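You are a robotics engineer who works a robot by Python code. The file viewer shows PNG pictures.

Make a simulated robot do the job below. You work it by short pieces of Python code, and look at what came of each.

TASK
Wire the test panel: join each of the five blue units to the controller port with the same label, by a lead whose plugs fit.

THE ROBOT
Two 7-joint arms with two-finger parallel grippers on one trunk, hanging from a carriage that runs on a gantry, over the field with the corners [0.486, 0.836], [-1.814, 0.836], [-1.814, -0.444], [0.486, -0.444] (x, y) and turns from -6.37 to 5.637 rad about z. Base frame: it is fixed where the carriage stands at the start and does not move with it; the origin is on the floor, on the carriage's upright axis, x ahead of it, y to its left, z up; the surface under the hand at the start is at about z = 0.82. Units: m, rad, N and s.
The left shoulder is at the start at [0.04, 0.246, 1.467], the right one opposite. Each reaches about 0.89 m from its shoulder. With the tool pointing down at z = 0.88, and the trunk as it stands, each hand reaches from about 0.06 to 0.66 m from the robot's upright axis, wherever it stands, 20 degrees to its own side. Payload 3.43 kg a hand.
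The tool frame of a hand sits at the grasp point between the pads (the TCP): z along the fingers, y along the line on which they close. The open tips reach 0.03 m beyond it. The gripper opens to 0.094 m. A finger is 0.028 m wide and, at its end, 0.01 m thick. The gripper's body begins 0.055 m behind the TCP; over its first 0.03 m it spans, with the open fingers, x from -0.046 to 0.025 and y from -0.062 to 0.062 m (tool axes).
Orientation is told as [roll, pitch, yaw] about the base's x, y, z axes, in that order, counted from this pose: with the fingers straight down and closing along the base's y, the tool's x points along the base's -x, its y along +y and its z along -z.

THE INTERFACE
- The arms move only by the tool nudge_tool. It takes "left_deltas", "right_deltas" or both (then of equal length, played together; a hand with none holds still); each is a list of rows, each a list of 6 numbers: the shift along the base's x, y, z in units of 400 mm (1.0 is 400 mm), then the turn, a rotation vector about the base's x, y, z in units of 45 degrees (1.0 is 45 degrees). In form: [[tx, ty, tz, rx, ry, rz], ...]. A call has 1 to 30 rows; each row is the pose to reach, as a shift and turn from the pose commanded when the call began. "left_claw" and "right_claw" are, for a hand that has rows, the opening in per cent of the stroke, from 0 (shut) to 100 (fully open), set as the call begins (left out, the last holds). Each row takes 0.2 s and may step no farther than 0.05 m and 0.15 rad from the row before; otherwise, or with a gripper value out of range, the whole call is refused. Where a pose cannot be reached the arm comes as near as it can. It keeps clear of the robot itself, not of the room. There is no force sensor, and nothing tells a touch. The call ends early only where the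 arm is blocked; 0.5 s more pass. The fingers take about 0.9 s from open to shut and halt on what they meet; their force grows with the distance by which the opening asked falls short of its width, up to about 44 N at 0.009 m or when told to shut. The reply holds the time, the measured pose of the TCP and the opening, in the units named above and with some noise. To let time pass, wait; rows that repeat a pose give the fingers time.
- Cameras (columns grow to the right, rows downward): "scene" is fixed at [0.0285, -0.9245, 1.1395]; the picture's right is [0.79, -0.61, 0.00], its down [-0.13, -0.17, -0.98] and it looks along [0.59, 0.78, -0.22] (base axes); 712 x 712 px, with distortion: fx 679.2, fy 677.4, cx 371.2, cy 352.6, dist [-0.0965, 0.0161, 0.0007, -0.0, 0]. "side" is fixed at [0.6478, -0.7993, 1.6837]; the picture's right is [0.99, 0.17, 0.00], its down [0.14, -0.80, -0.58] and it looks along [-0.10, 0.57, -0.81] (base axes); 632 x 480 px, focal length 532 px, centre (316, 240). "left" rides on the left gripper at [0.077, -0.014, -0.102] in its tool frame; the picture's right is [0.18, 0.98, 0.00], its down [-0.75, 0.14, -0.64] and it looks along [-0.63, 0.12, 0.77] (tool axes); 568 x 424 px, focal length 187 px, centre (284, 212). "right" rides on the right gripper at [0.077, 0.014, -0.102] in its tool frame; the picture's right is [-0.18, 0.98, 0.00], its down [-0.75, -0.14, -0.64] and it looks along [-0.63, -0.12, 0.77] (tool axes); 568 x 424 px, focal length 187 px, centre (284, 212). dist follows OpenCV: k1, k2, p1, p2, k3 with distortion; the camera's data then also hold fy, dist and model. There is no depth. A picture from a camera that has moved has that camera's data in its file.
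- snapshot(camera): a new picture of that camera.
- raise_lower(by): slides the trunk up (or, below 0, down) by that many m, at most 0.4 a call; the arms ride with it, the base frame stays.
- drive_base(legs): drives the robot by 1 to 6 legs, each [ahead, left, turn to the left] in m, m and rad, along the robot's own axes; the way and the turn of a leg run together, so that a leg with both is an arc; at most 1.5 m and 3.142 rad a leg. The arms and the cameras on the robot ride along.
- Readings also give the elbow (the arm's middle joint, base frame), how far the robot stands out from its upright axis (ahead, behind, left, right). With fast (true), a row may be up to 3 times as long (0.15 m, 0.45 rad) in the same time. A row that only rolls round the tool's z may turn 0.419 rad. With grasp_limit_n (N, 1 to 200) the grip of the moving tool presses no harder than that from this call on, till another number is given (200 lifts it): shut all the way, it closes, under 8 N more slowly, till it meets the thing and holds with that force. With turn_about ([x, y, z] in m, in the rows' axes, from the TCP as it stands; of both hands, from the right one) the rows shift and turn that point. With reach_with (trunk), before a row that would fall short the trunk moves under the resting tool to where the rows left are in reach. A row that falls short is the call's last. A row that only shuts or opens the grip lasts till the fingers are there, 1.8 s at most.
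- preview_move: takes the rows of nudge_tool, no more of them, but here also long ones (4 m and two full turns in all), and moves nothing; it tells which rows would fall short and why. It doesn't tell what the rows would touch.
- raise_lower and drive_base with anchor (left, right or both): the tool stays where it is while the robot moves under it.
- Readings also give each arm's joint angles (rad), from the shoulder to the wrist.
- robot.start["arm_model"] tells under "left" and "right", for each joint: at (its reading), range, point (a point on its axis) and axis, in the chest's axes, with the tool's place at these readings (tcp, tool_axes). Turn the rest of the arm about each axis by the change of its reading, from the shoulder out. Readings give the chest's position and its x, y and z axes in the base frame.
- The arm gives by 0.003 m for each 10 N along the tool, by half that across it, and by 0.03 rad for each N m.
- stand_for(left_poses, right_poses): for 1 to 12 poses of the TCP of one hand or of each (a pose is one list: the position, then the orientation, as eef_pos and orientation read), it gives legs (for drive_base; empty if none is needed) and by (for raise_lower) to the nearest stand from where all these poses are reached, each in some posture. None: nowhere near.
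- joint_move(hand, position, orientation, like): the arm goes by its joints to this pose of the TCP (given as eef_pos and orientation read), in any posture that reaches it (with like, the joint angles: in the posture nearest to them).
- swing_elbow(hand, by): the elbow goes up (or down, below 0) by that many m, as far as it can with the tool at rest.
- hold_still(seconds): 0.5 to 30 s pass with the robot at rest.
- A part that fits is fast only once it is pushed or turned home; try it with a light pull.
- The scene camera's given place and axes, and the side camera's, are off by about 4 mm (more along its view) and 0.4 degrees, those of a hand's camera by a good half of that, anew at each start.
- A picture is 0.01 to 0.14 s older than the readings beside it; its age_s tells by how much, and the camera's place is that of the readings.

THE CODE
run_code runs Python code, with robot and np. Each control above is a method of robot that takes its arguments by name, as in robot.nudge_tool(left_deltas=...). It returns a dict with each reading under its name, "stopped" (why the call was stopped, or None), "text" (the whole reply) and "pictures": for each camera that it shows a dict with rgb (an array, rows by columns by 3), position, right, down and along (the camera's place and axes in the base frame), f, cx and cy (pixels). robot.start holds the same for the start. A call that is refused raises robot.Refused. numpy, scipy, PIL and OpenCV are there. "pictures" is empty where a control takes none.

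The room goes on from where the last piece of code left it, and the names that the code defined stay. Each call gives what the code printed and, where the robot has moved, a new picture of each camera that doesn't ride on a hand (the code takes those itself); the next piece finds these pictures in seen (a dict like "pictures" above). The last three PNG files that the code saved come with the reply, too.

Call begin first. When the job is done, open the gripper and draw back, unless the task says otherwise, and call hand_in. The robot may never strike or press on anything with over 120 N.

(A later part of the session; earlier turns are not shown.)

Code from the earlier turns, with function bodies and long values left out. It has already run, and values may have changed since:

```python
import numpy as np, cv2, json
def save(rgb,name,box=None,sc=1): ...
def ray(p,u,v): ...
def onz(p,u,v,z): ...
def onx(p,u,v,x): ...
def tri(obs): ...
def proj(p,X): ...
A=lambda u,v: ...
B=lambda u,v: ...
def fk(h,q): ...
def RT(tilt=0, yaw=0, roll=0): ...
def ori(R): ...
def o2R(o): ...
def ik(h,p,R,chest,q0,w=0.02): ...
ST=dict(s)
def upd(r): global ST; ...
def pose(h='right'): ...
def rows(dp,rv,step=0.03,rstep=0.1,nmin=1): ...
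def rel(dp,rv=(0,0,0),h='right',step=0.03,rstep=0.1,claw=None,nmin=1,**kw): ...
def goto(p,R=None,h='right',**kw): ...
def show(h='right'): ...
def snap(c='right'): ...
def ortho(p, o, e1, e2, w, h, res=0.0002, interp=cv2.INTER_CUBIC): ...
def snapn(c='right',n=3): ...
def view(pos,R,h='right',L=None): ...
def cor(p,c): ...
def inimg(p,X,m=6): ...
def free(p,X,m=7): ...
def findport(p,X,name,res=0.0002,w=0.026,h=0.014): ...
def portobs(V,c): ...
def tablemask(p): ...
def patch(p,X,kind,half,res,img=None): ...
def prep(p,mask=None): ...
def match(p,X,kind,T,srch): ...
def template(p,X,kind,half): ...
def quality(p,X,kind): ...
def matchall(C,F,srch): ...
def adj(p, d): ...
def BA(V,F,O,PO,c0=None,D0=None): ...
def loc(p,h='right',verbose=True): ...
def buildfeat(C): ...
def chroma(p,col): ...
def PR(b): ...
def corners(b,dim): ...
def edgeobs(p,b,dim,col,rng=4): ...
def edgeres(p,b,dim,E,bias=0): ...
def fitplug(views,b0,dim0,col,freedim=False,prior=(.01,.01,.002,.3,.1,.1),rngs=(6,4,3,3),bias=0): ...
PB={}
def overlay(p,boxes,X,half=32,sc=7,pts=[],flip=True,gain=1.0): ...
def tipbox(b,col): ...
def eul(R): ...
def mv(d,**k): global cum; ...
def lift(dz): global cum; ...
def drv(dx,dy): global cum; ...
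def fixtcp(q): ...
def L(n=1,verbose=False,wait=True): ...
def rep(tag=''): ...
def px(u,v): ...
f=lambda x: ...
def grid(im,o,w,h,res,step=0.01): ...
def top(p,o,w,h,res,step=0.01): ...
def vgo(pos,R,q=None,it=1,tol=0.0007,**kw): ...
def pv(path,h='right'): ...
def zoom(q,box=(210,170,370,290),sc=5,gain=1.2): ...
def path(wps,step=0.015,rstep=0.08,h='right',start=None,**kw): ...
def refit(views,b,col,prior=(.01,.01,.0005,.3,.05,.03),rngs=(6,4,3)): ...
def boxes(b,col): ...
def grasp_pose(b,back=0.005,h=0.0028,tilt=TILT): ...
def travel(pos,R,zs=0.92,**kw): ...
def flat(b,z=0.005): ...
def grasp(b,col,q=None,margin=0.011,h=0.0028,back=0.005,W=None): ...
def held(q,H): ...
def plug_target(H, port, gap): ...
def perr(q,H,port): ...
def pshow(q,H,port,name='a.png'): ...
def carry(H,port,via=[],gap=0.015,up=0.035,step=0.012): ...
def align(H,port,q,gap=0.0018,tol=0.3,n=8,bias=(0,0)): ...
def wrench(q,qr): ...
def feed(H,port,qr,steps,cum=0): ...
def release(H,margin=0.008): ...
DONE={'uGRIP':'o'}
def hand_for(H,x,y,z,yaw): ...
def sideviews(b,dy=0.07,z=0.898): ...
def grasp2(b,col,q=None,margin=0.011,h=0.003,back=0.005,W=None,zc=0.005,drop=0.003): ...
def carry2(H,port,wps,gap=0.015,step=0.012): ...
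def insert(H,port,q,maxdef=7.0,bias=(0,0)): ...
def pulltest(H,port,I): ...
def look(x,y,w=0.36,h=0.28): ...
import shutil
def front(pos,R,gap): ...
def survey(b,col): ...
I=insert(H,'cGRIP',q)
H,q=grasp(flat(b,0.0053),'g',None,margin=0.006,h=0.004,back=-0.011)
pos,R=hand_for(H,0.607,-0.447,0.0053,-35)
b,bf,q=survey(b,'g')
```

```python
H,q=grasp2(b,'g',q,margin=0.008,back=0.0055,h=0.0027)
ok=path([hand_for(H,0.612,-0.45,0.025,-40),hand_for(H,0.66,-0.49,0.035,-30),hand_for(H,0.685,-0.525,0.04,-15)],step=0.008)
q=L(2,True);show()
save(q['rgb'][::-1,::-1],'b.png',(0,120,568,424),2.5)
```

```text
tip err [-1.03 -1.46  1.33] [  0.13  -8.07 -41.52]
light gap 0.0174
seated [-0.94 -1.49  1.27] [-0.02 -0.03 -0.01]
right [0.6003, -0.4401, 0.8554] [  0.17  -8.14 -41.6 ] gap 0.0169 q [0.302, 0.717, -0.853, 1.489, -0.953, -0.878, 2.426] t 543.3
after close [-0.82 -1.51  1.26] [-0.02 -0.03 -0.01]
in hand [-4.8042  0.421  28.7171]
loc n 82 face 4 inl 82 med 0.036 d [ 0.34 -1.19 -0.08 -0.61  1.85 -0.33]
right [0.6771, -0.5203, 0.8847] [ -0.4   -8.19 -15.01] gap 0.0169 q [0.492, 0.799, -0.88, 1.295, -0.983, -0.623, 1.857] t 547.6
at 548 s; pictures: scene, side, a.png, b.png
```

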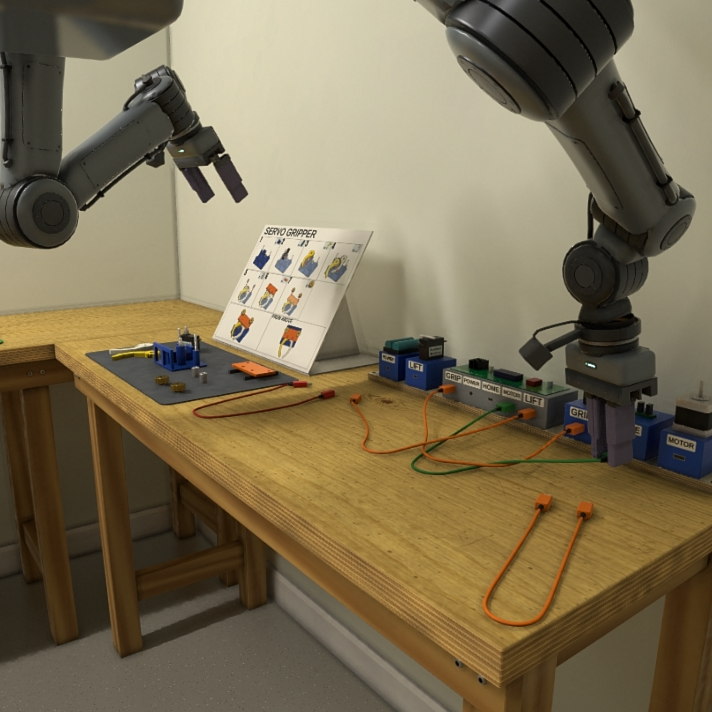

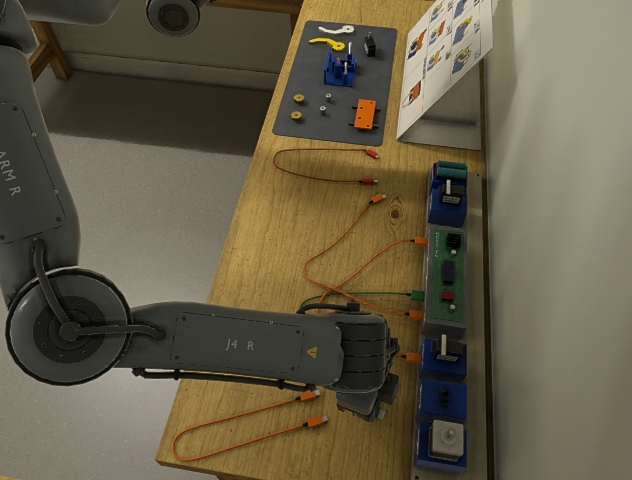

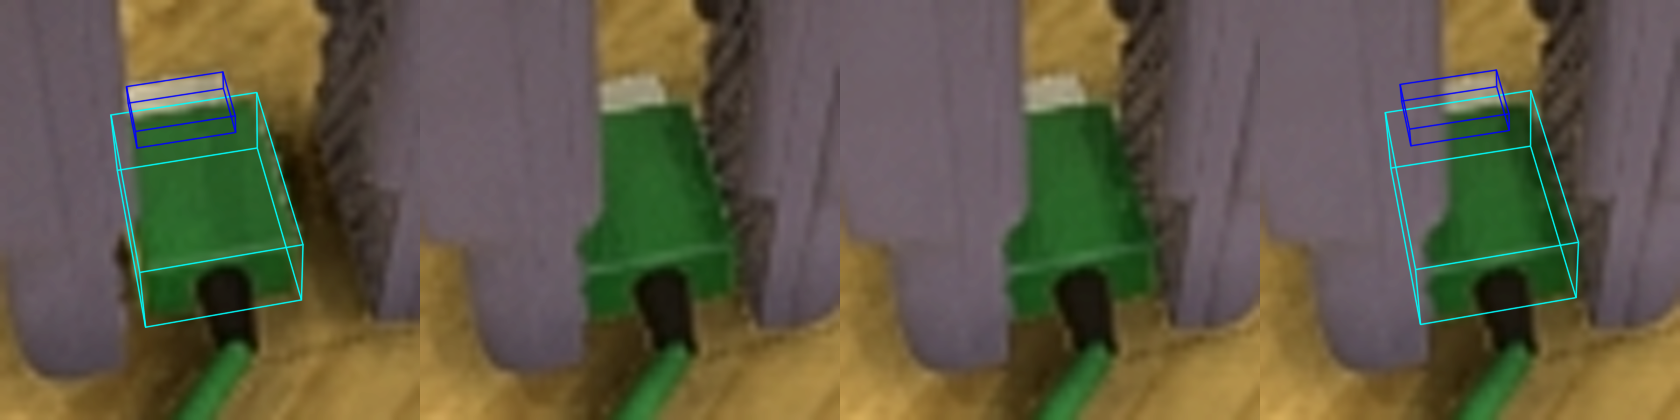

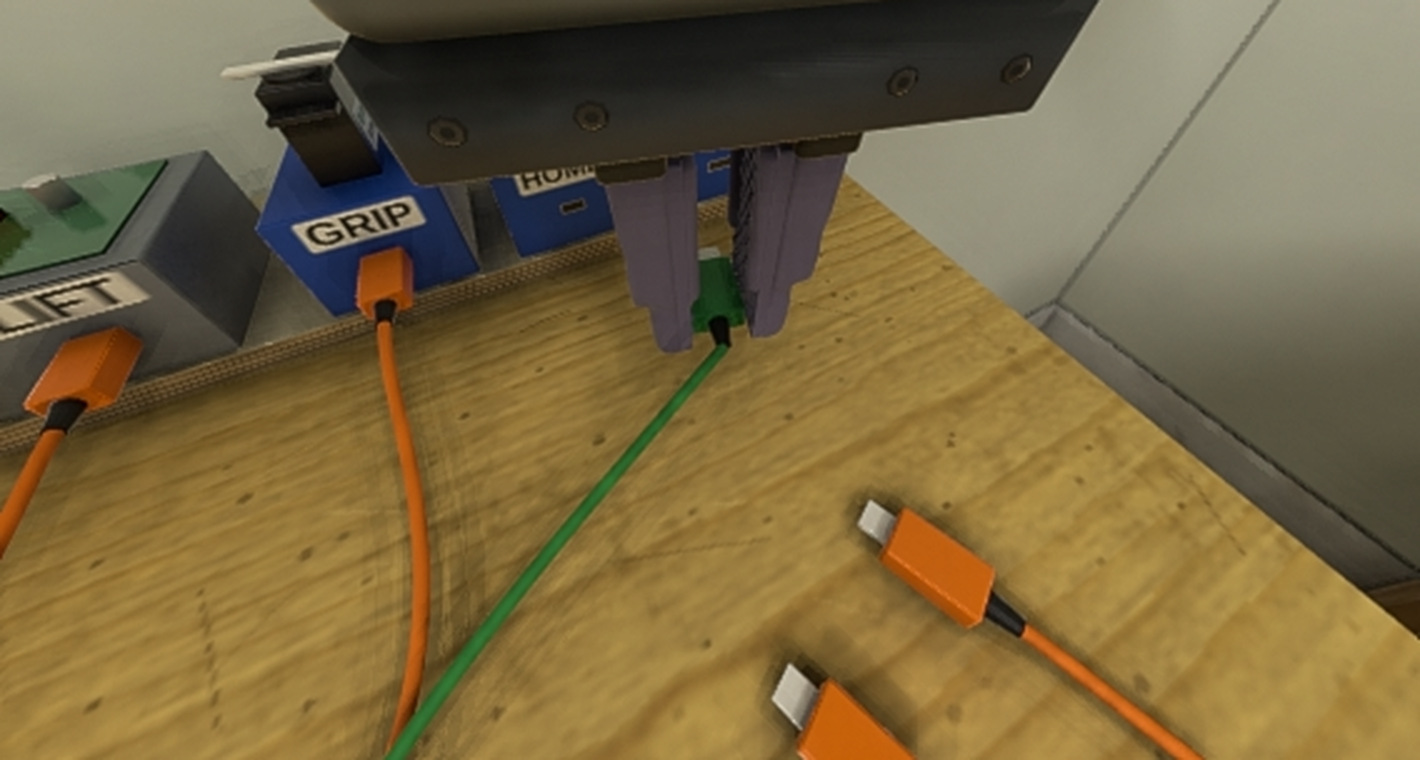

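```python
q=carry2(H,'uMOTOR',[(0.70,-0.555,0.04,0)],step=0.008);shutil.copy('a.png','c.png')
I=insert(H,'uMOTOR',q,bias=(0,0.15))
```

```text
loc n 62 face 6 inl 59 med 0.049 d [-0.38 -0.8  -0.43 -0.14  0.71  0.53]
(array([-15.8836,  -0.3438,  -0.1002]), array([-0.0217,  0.1652,  0.2211]))
right [0.7121, -0.5643, 0.8812] [ 0.11 -8.02 -0.11] gap 0.0169 q [0.625, 0.782, -0.97, 1.052, -0.949, -0.431, 1.473] t 550.6
align [-14.08  -0.34  -0.25] [-0.02  0.17  0.22]
align [0.8  0.42 0.12] [-0.02  0.16  0.23]
cmd [1.5 0.  0. ] tip [0.04 0.01 0.26] rot [-0.01  0.1  -0.01]
cmd [3. 0. 0.] tip [0.86 0.23 0.01] rot [-0.05  0.09 -0.04]
cmd [4.5 0.  0. ] tip [ 1.88  0.25 -0.  ] rot [0.02 0.24 0.02]
cmd [6. 0. 0.] tip [ 2.69  0.02 -0.05] rot [0.03 0.23 0.03]
cmd [7.5 0.  0. ] tip [ 3.02 -0.05 -0.05] rot [-0.    0.49  0.05]
cmd [9. 0. 0.] tip [ 4.09 -0.15 -0.06] rot [0.02 0.43 0.07]
cmd [10.5  0.   0. ] tip [ 4.8  -0.14 -0.1 ] rot [0.02 0.56 0.09]
cmd [12.  0.  0.] tip [ 7.49 -0.03 -0.12] rot [-0.08  0.49 -0.01]
cmd [13.5  0.   0. ] tip [ 8.06 -0.05 -0.1 ] rot [-0.12  0.63  0.01]
cmd [15.  -0.4  0. ] tip [ 8.82 -0.06 -0.13] rot [-0.03  0.56  0.1 ]
cmd [16.5 -0.4  0. ] tip [ 8.83 -0.07 -0.15] rot [-0.01  0.69  0.12]
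HOME depth 8.83 deficit 6.67
at 564 s; pictures: scene, side, b.png, c.png, a.png
```

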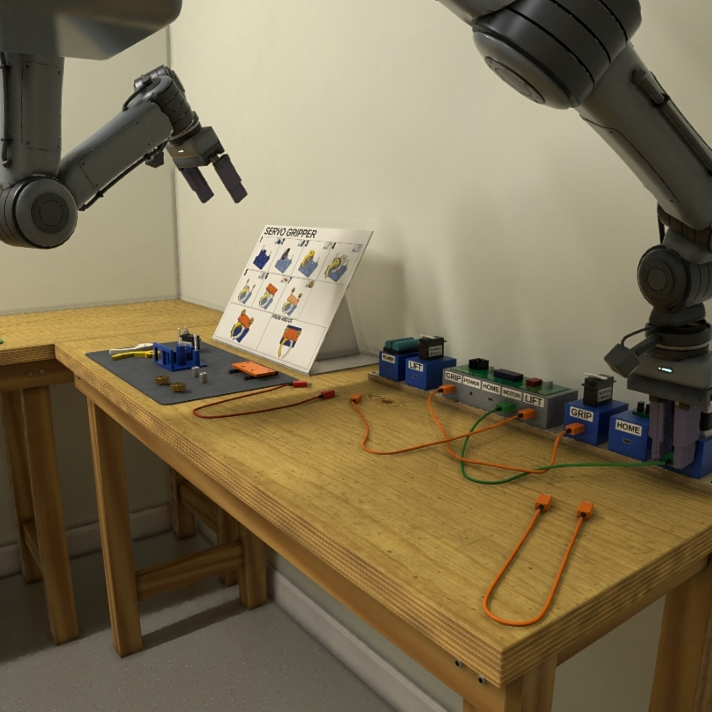

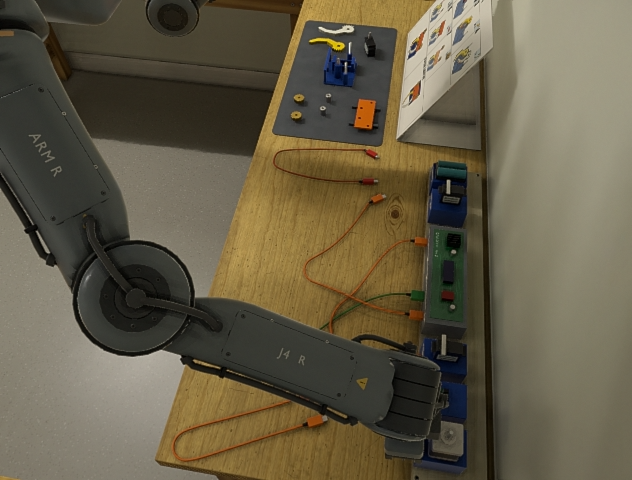

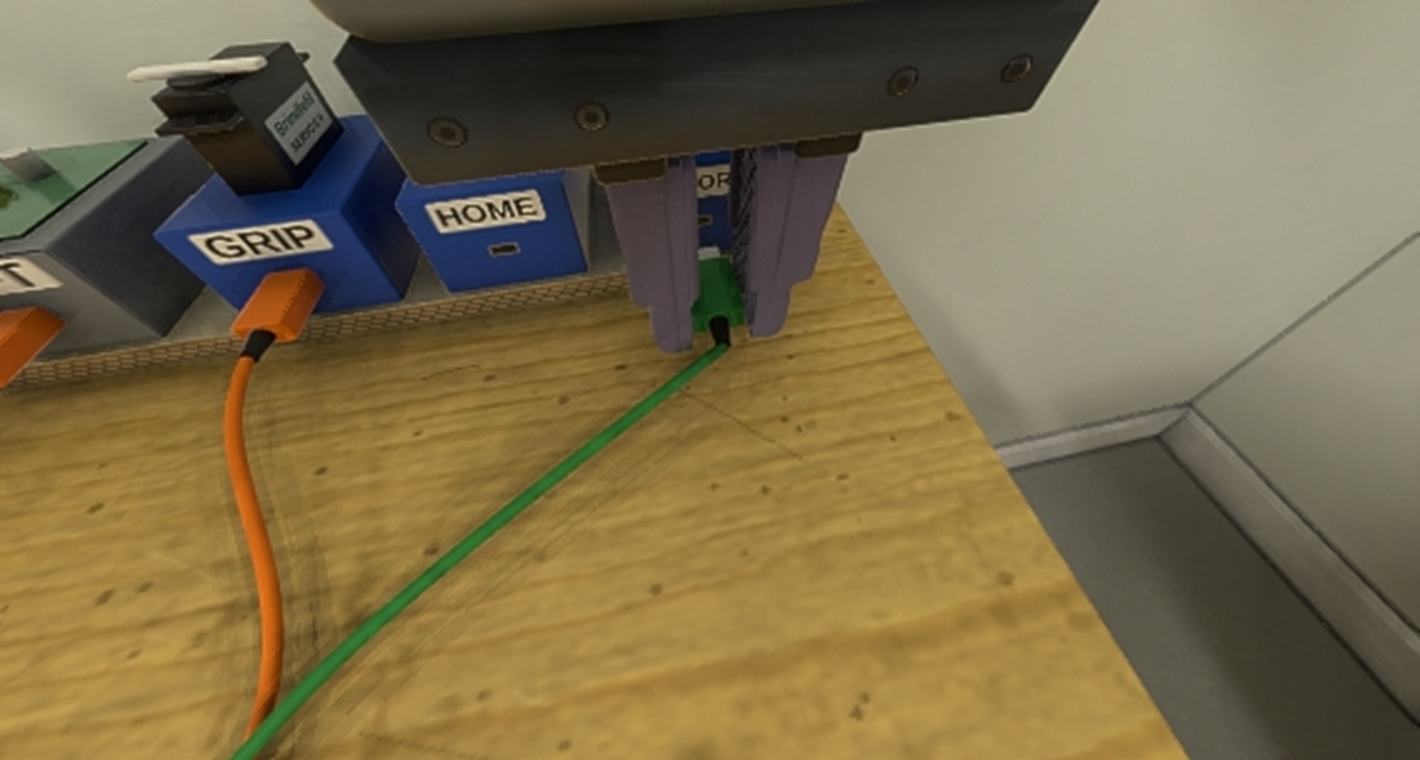

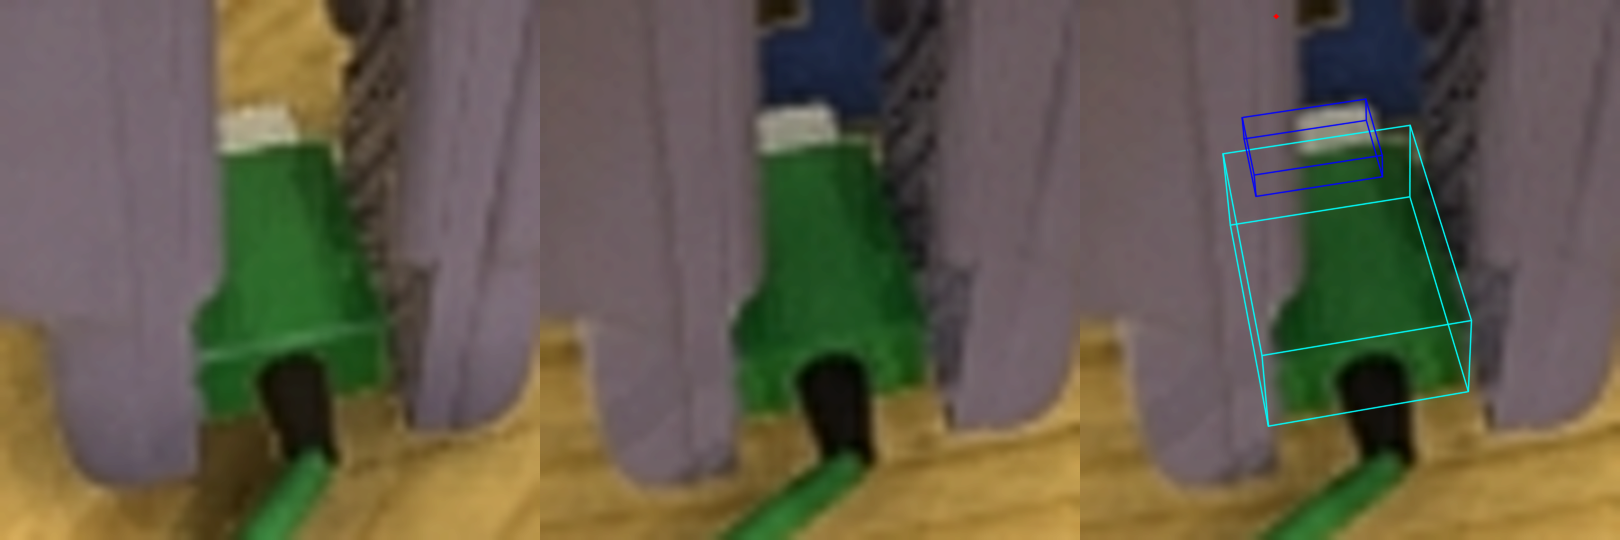

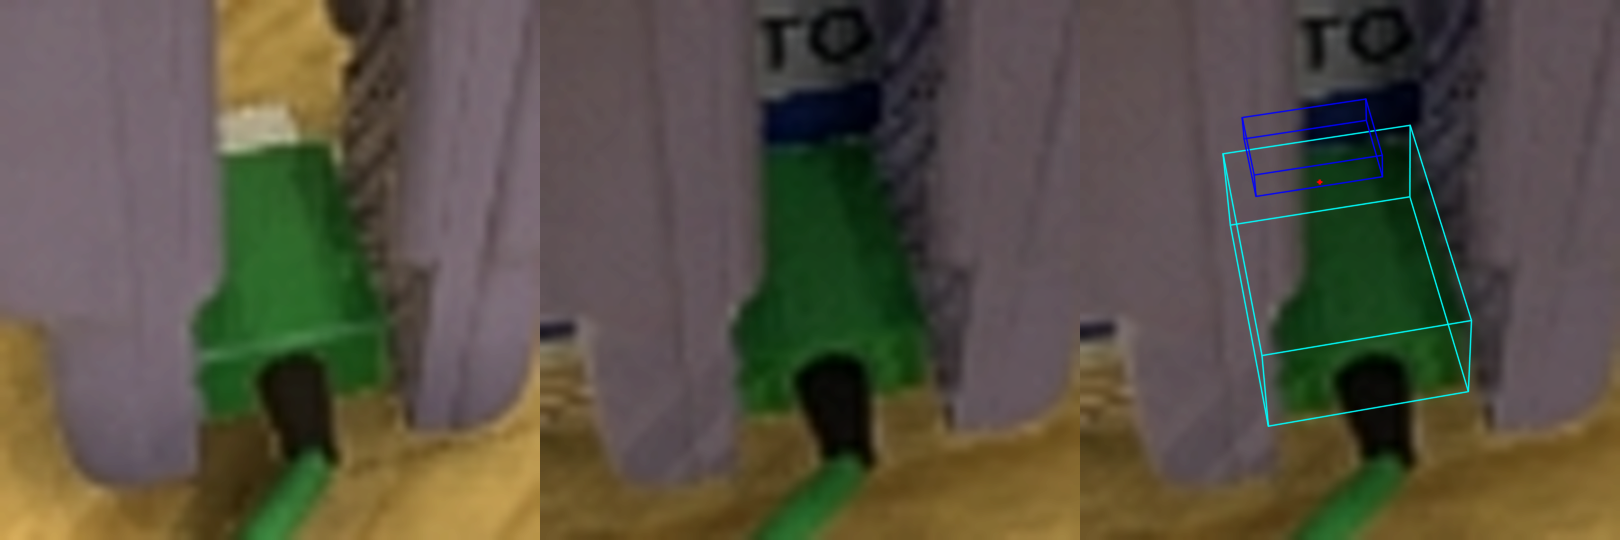

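```python
I['df']-=0.7
if pulltest(H,'uMOTOR',I):
    release(H);DONE['uMOTOR']='g'
    b,bf,q=survey(PB['o3b'],'o');show()
```

```text
cmd [ 9.2 -0.4  0. ] tip [ 8.84 -0.06 -0.02] rot [-0.06  0.11 -0.04]
pull test True
plug [ 598.3 -547.4] z 5.17 [24.9  3.2  9.1] err 0.25 227
plug [ 598.3 -547.3] z 5.54 [25.1  3.4 11.8] err 0.25 302
plug [ 598.3 -547.2] z 5.7 [25.5  0.   3.7] err 0.4 302
right [0.6179, -0.5372, 0.8967] [-0.11 -7.91 24.98] gap 0.0474 q [0.45, 1.012, -1.004, 1.506, -0.908, -0.431, 1.278] t 578.0
at 578 s; pictures: scene, side, b.png, c.png
```

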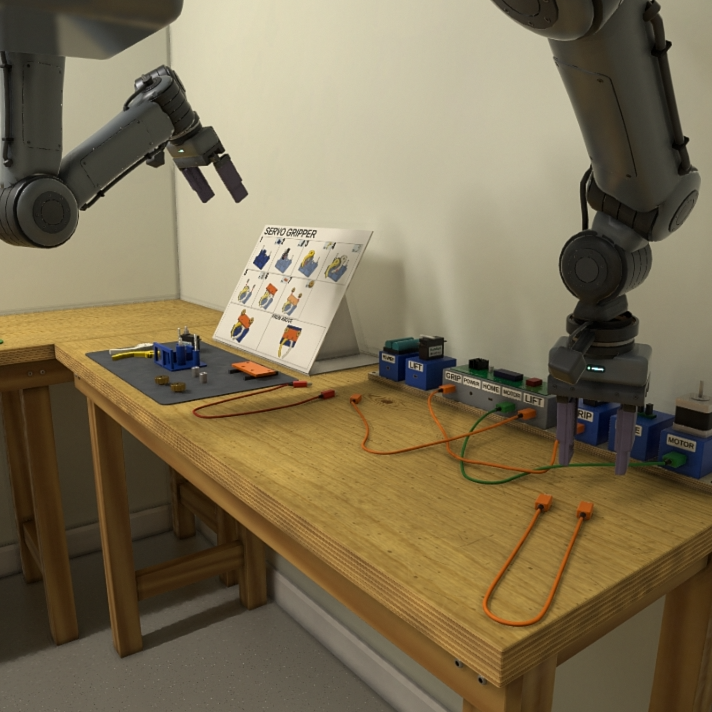

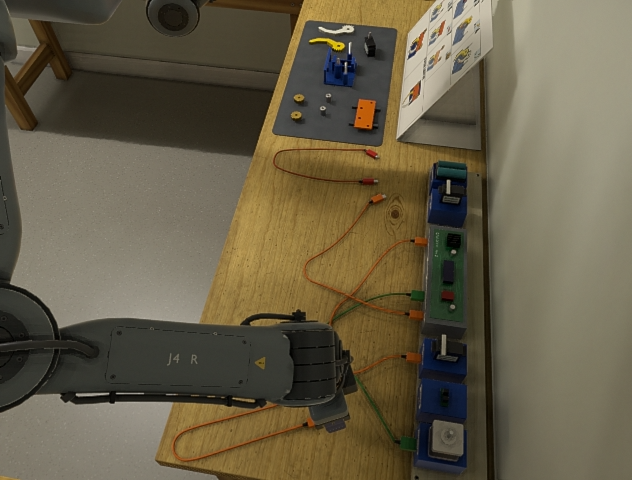

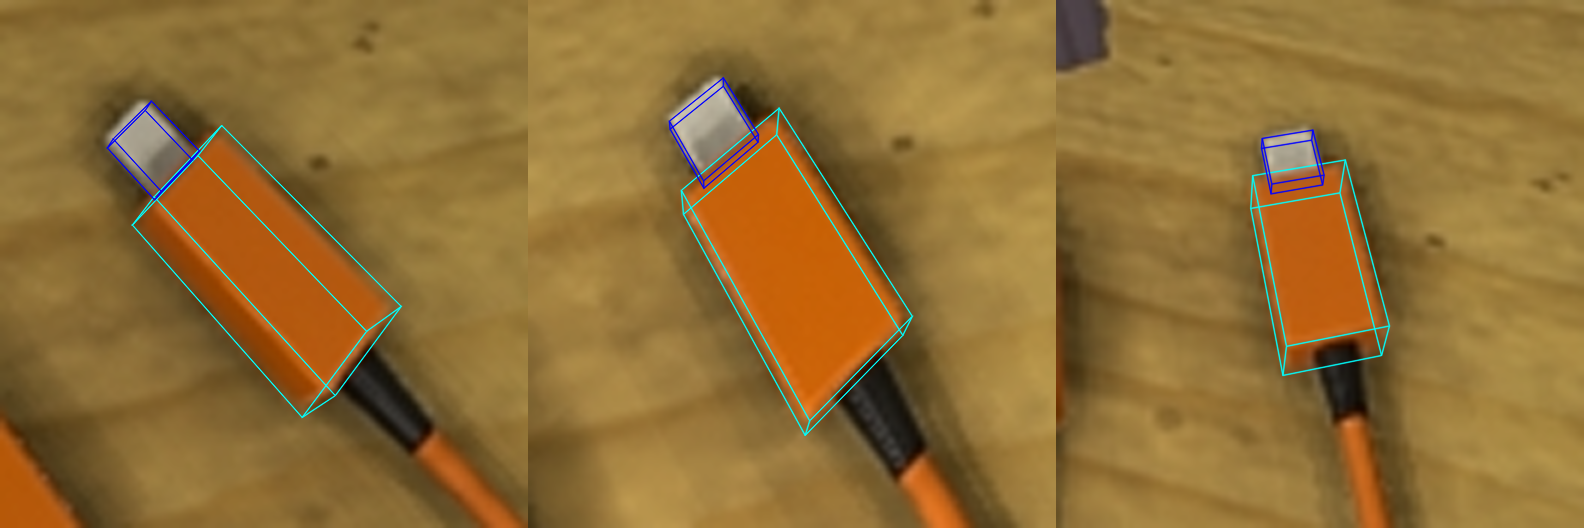

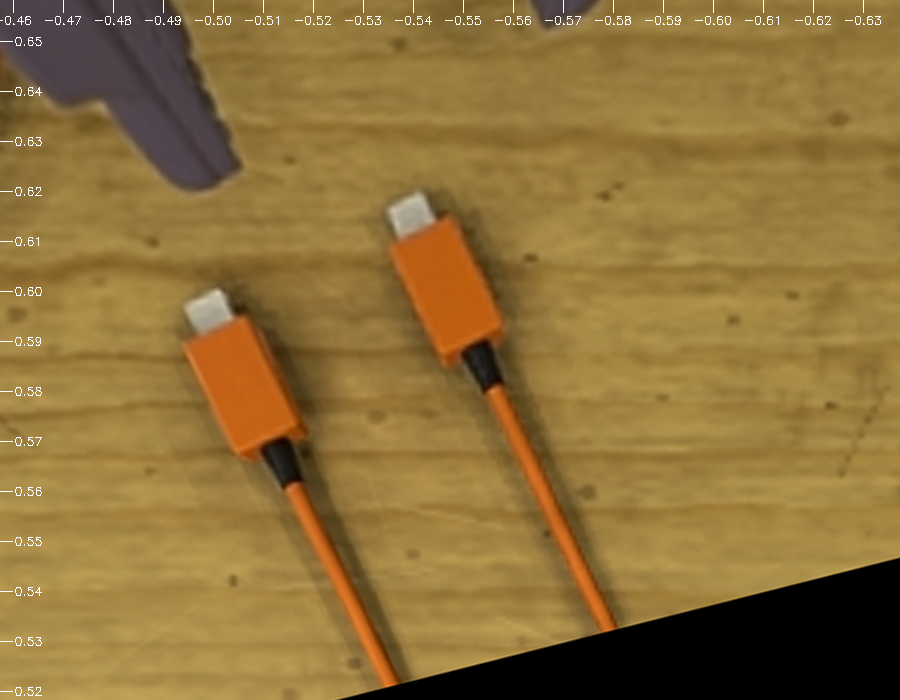

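```python
b=flat(PB['o3b']);b[3]=np.radians(25.2)
H,q=grasp2(b,'o',q,margin=0.010,back=0.0055,h=0.0025);shutil.copy('a.png','c.png')
q=carry2(H,'uHOME',[(0.602,-0.546,0.04,25),(0.65,-0.525,0.06,15),(0.70,-0.50,0.058,0)],step=0.01,gap=0.012)
I=insert(H,'uHOME',q)
```

```text
tip err [0.04 0.78 1.68] [-0.02 -7.91 25.37]
light gap 0.0139
seated [0.34 0.74 0.95] [-0.11 -0.34  0.09]
right [0.591, -0.55, 0.8536] [-0.34 -8.25 25.04] gap 0.0128 q [0.365, 1.002, -1.033, 1.442, -0.757, -0.405, 1.183] t 590.1
after close [0.41 0.68 0.96] [-0.08 -0.34 -0.38]
in hand [-4.8149 -1.4948 28.2251]
loc n 74 face 7 inl 70 med 0.053 d [ 0.1  -0.19  0.79 -0.5   0.62 -0.85]
(array([-12.6898,   0.6626,  -1.7597]), array([ 0.08  ,  0.5427, -0.0258]))
right [0.7164, -0.4934, 0.8785] [ 0.   -7.56  0.17] gap 0.0128 q [0.621, 0.691, -0.967, 1.121, -0.979, -0.555, 1.574] t 595.2
align [-10.89   0.66  -1.76] [ 0.08  0.54 -0.03]
align [-0.32  0.27 -0.35] [ 0.08  0.56 -0.01]
cmd [1.5 0.  0. ] tip [-0.46 -0.27 -0.08] rot [ 0.   -0.05 -0.01]
cmd [3. 0. 0.] tip [ 0.43 -0.17 -0.08] rot [-0.    0.06  0.  ]
cmd [4.5 0.  0. ] tip [ 1.41 -0.01 -0.08] rot [-0.06  0.05 -0.04]
cmd [6. 0. 0.] tip [ 1.79  0.02 -0.07] rot [-0.02  0.29  0.04]
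cmd [7.5 0.  0. ] tip [ 2.51 -0.02 -0.07] rot [-0.02  0.3   0.06]
cmd [9. 0. 0.] tip [ 3.86  0.01 -0.11] rot [-0.08  0.36  0.11]
cmd [10.5  0.   0. ] tip [ 6.09  0.16 -0.09] rot [-0.09  0.12  0.2 ]
cmd [12.  0.  0.] tip [ 7.29  0.21 -0.11] rot [-0.08  0.11  0.2 ]
cmd [13.5  0.   0. ] tip [ 7.64  0.21 -0.14] rot [-0.    0.26  0.24]
cmd [15.  0.  0.] tip [ 7.65  0.21 -0.16] rot [-0.09  0.33  0.19]
HOME depth 7.65 deficit 5.23
at 607 s; pictures: scene, side, c.png, b.png, a.png
```

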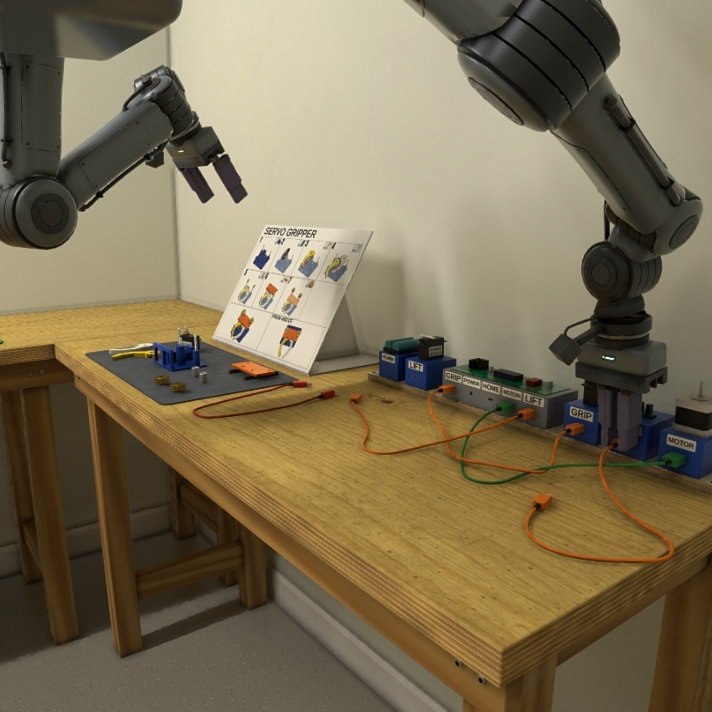

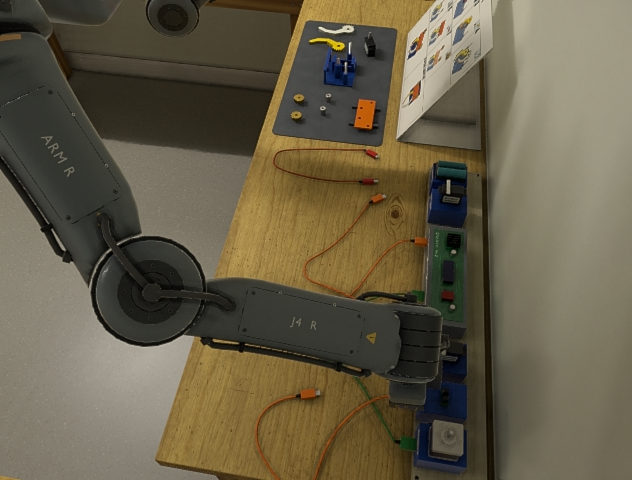

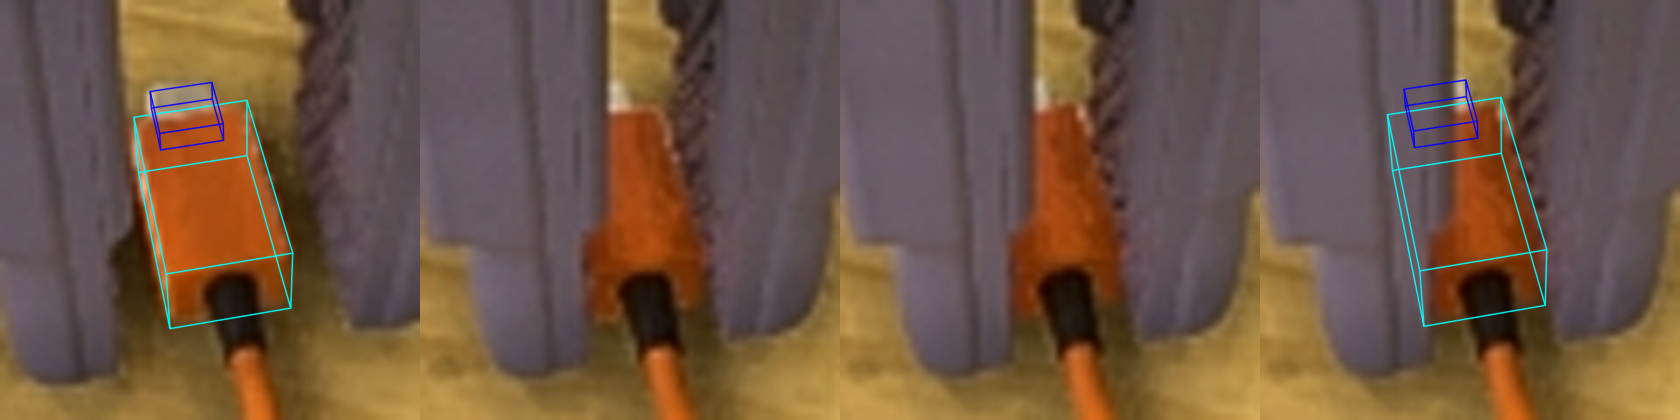

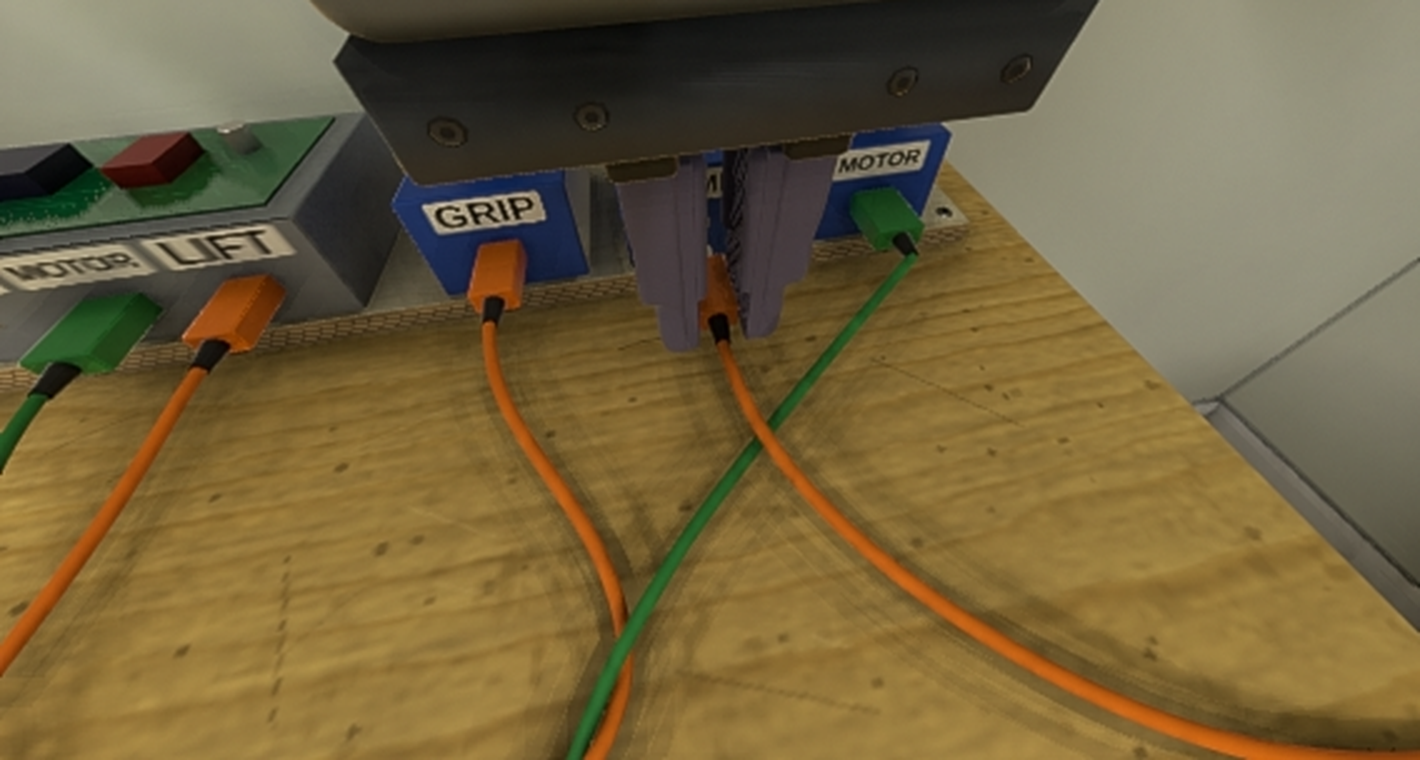

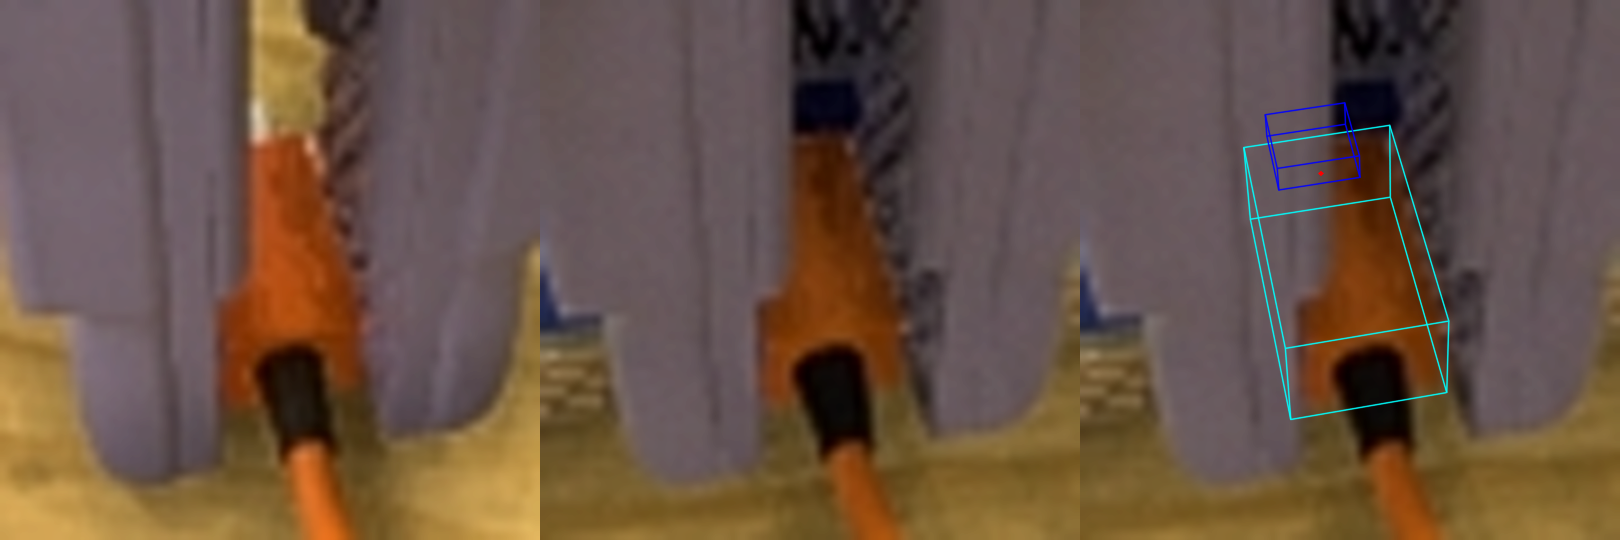

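```python
if pulltest(H,'uHOME',I):
    release(H);DONE['uHOME']='o'
    b,bf,q=survey(PB['o3a'],'o');show();print(PB['o3a'])
```

```text
cmd [8.5 0.  0. ] tip [ 7.67  0.22 -0.08] rot [-0.02 -0.28  0.1 ]
pull test True
plug [ 579.9 -505.4] z 5.47 [17.4  0.2 -2.6] err 0.32 237
plug [ 579.9 -505.4] z 5.68 [17.5  0.9  0.3] err 0.29 309
plug [ 579.9 -505.4] z 5.6 [17.5  0.   0. ] err 0.29 311
right [0.599, -0.4973, 0.8969] [-0.4  -8.14 17.36] gap 0.047 q [0.403, 0.991, -1.004, 1.62, -0.901, -0.553, 1.485] t 620.4
[ 0.5796 -0.5077  0.8258  0.4348  0.0179 -0.0777]
at 620 s; pictures: scene, side, b.png, c.png
```

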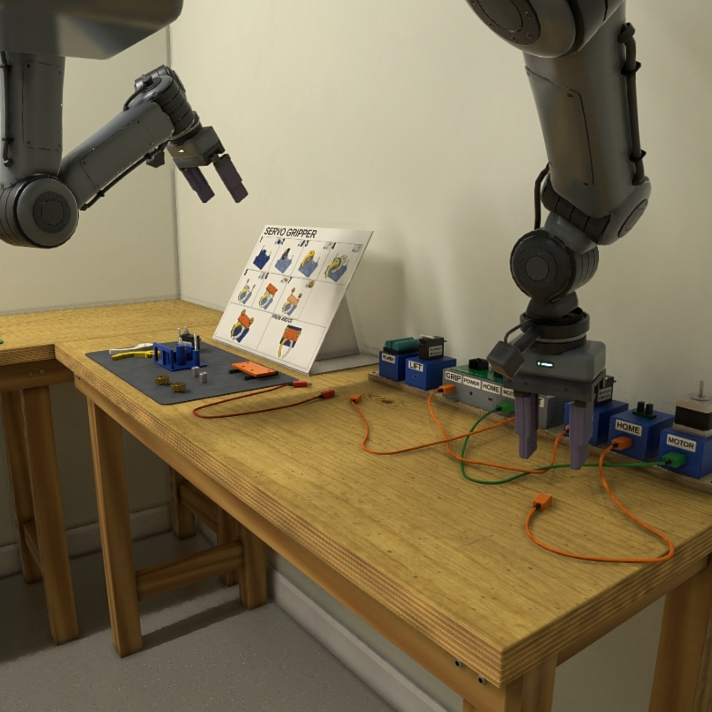

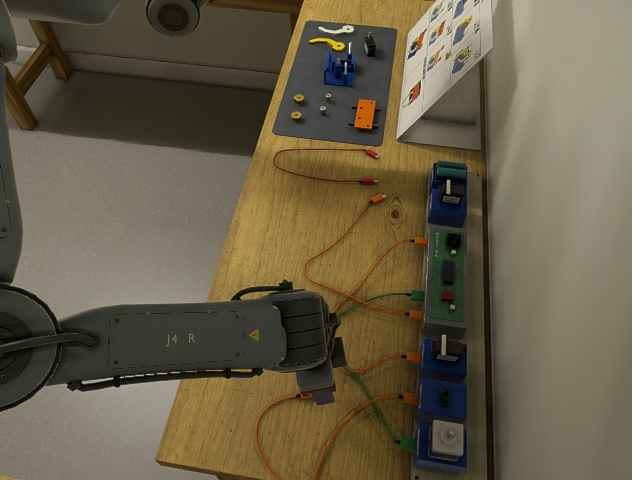

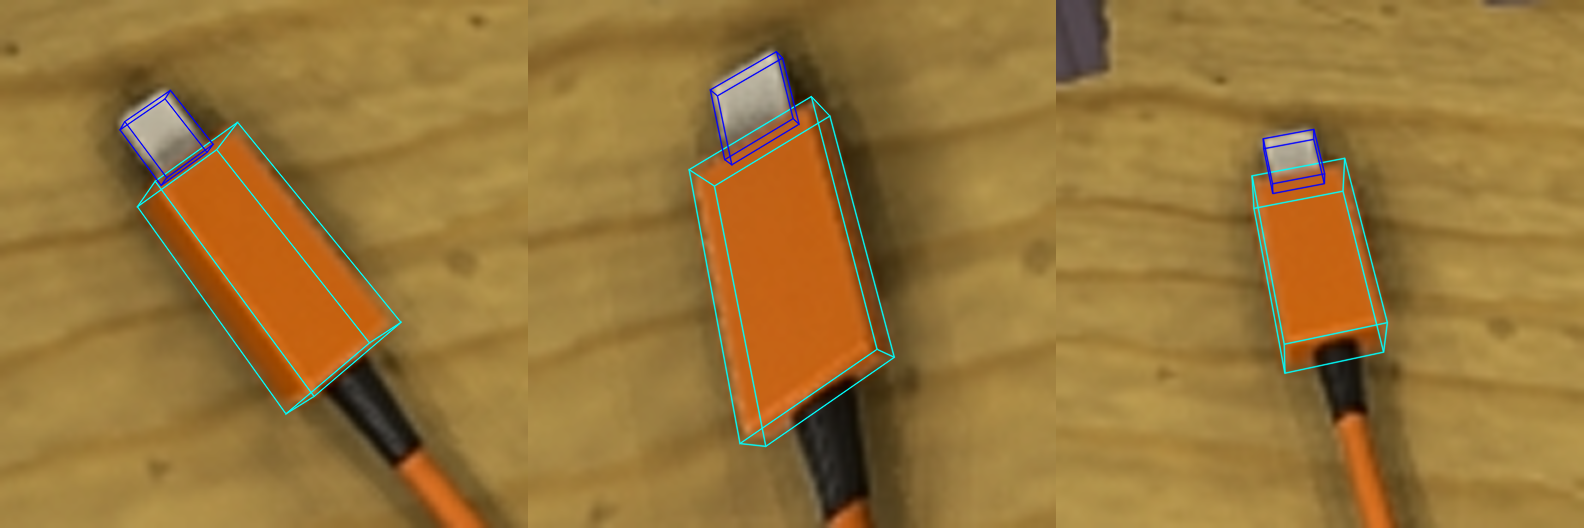

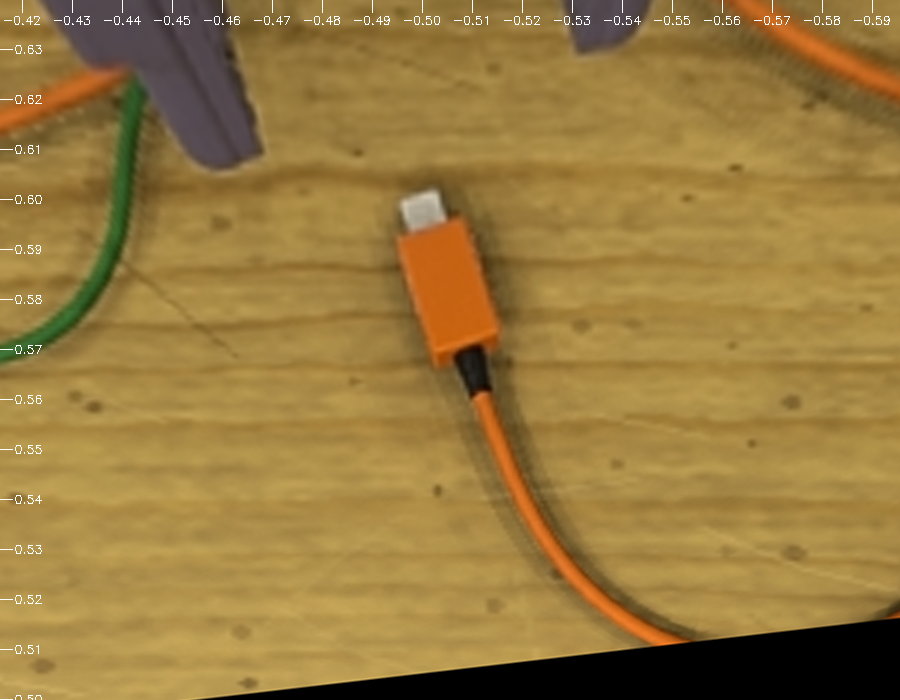

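```python
H,q=grasp2(b,'o',q,margin=0.010,back=0.0055,h=0.0025);shutil.copy('a.png','c.png')
q=carry2(H,'cHOME',[(0.58,-0.50,0.04,17),(0.57,-0.40,0.07,25),(0.59,-0.30,0.08,20),(0.65,-0.27,0.075,5),(0.70,-0.265,0.058,0)],step=0.012,gap=0.012)
I=insert(H,'cHOME',q)
```

```text
tip err [-0.11 -0.28  2.03] [ 0.26 -8.12 17.37]
light gap 0.014
seated [ 0.35 -0.18  1.13] [ 0.05 -0.08  0.01]
right [0.5727, -0.5063, 0.8548] [ 0.29 -8.31 17.36] gap 0.0125 q [0.321, 0.984, -1.037, 1.553, -0.742, -0.515, 1.379] t 631.9
after close [ 0.46 -0.23  1.13] [ 0.07 -0.09  0.04]
in hand [-5.0391 -0.9704 28.4262]
loc n 90 face 16 inl 86 med 0.056 d [ 0.01  1.32 -0.09  0.05 -0.13 -0.34]
(array([-14.262 ,  -1.0197,  -1.7508]), array([ 0.2868,  0.1462, -0.2951]))
right [0.7129, -0.2644, 0.8789] [-0.29 -8.19  0.34] gap 0.0125 q [0.668, 0.3, -1.054, 1.084, -1.002, -0.841, 1.819] t 640.5
align [-12.46  -1.02  -1.75] [ 0.29  0.15 -0.3 ]
align [ 1.1  -0.29 -0.48] [ 0.28  0.01 -0.29]
align [ 0.27 -0.39 -0.46] [ 0.29  0.14 -0.29]
align [ 0.26 -0.44 -0.48] [ 0.28  0.14 -0.3 ]
align [ 0.24 -0.46 -0.5 ] [ 0.28  0.14 -0.3 ]
align [-0.58  0.12 -0.57] [ 0.28  0.15 -0.29]
align [-0.57 -0.01  0.38] [ 0.28  0.15 -0.29]
cmd [1.5 0.  0. ] tip [-0.52 -0.03 -0.3 ] rot [0.04 0.19 0.05]
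cmd [3. 0. 0.] tip [ 0.52 -0.4  -0.31] rot [0.02 0.25 0.03]
cmd [4.5 0.  0. ] tip [ 0.81 -0.55 -0.32] rot [0.03 0.44 0.06]
cmd [6. 0. 0.] tip [ 1.04 -0.53 -0.33] rot [-0.06  0.51  0.03]
cmd [7.5 0.  0. ] tip [ 2.24 -0.12 -0.35] rot [-0.04  0.61  0.06]
cmd [9. 0. 0.] tip [ 2.85 -0.1  -0.34] rot [0.01 0.69 0.1 ]
cmd [10.5  0.   0. ] tip [ 3.56 -0.09 -0.35] rot [0.07 0.79 0.16]
cmd [12.  0.  0.] tip [ 5.84 -0.07 -0.33] rot [0.01 0.66 0.05]
cmd [13.5  0.   0. ] tip [ 7.57 -0.05 -0.33] rot [0.03 0.59 0.04]
cmd [15.  0.  0.] tip [ 7.6  -0.04 -0.36] rot [0.01 0.7  0.05]
HOME depth 7.6 deficit 5.03
at 658 s; pictures: scene, side, c.png, b.png, a.png
```

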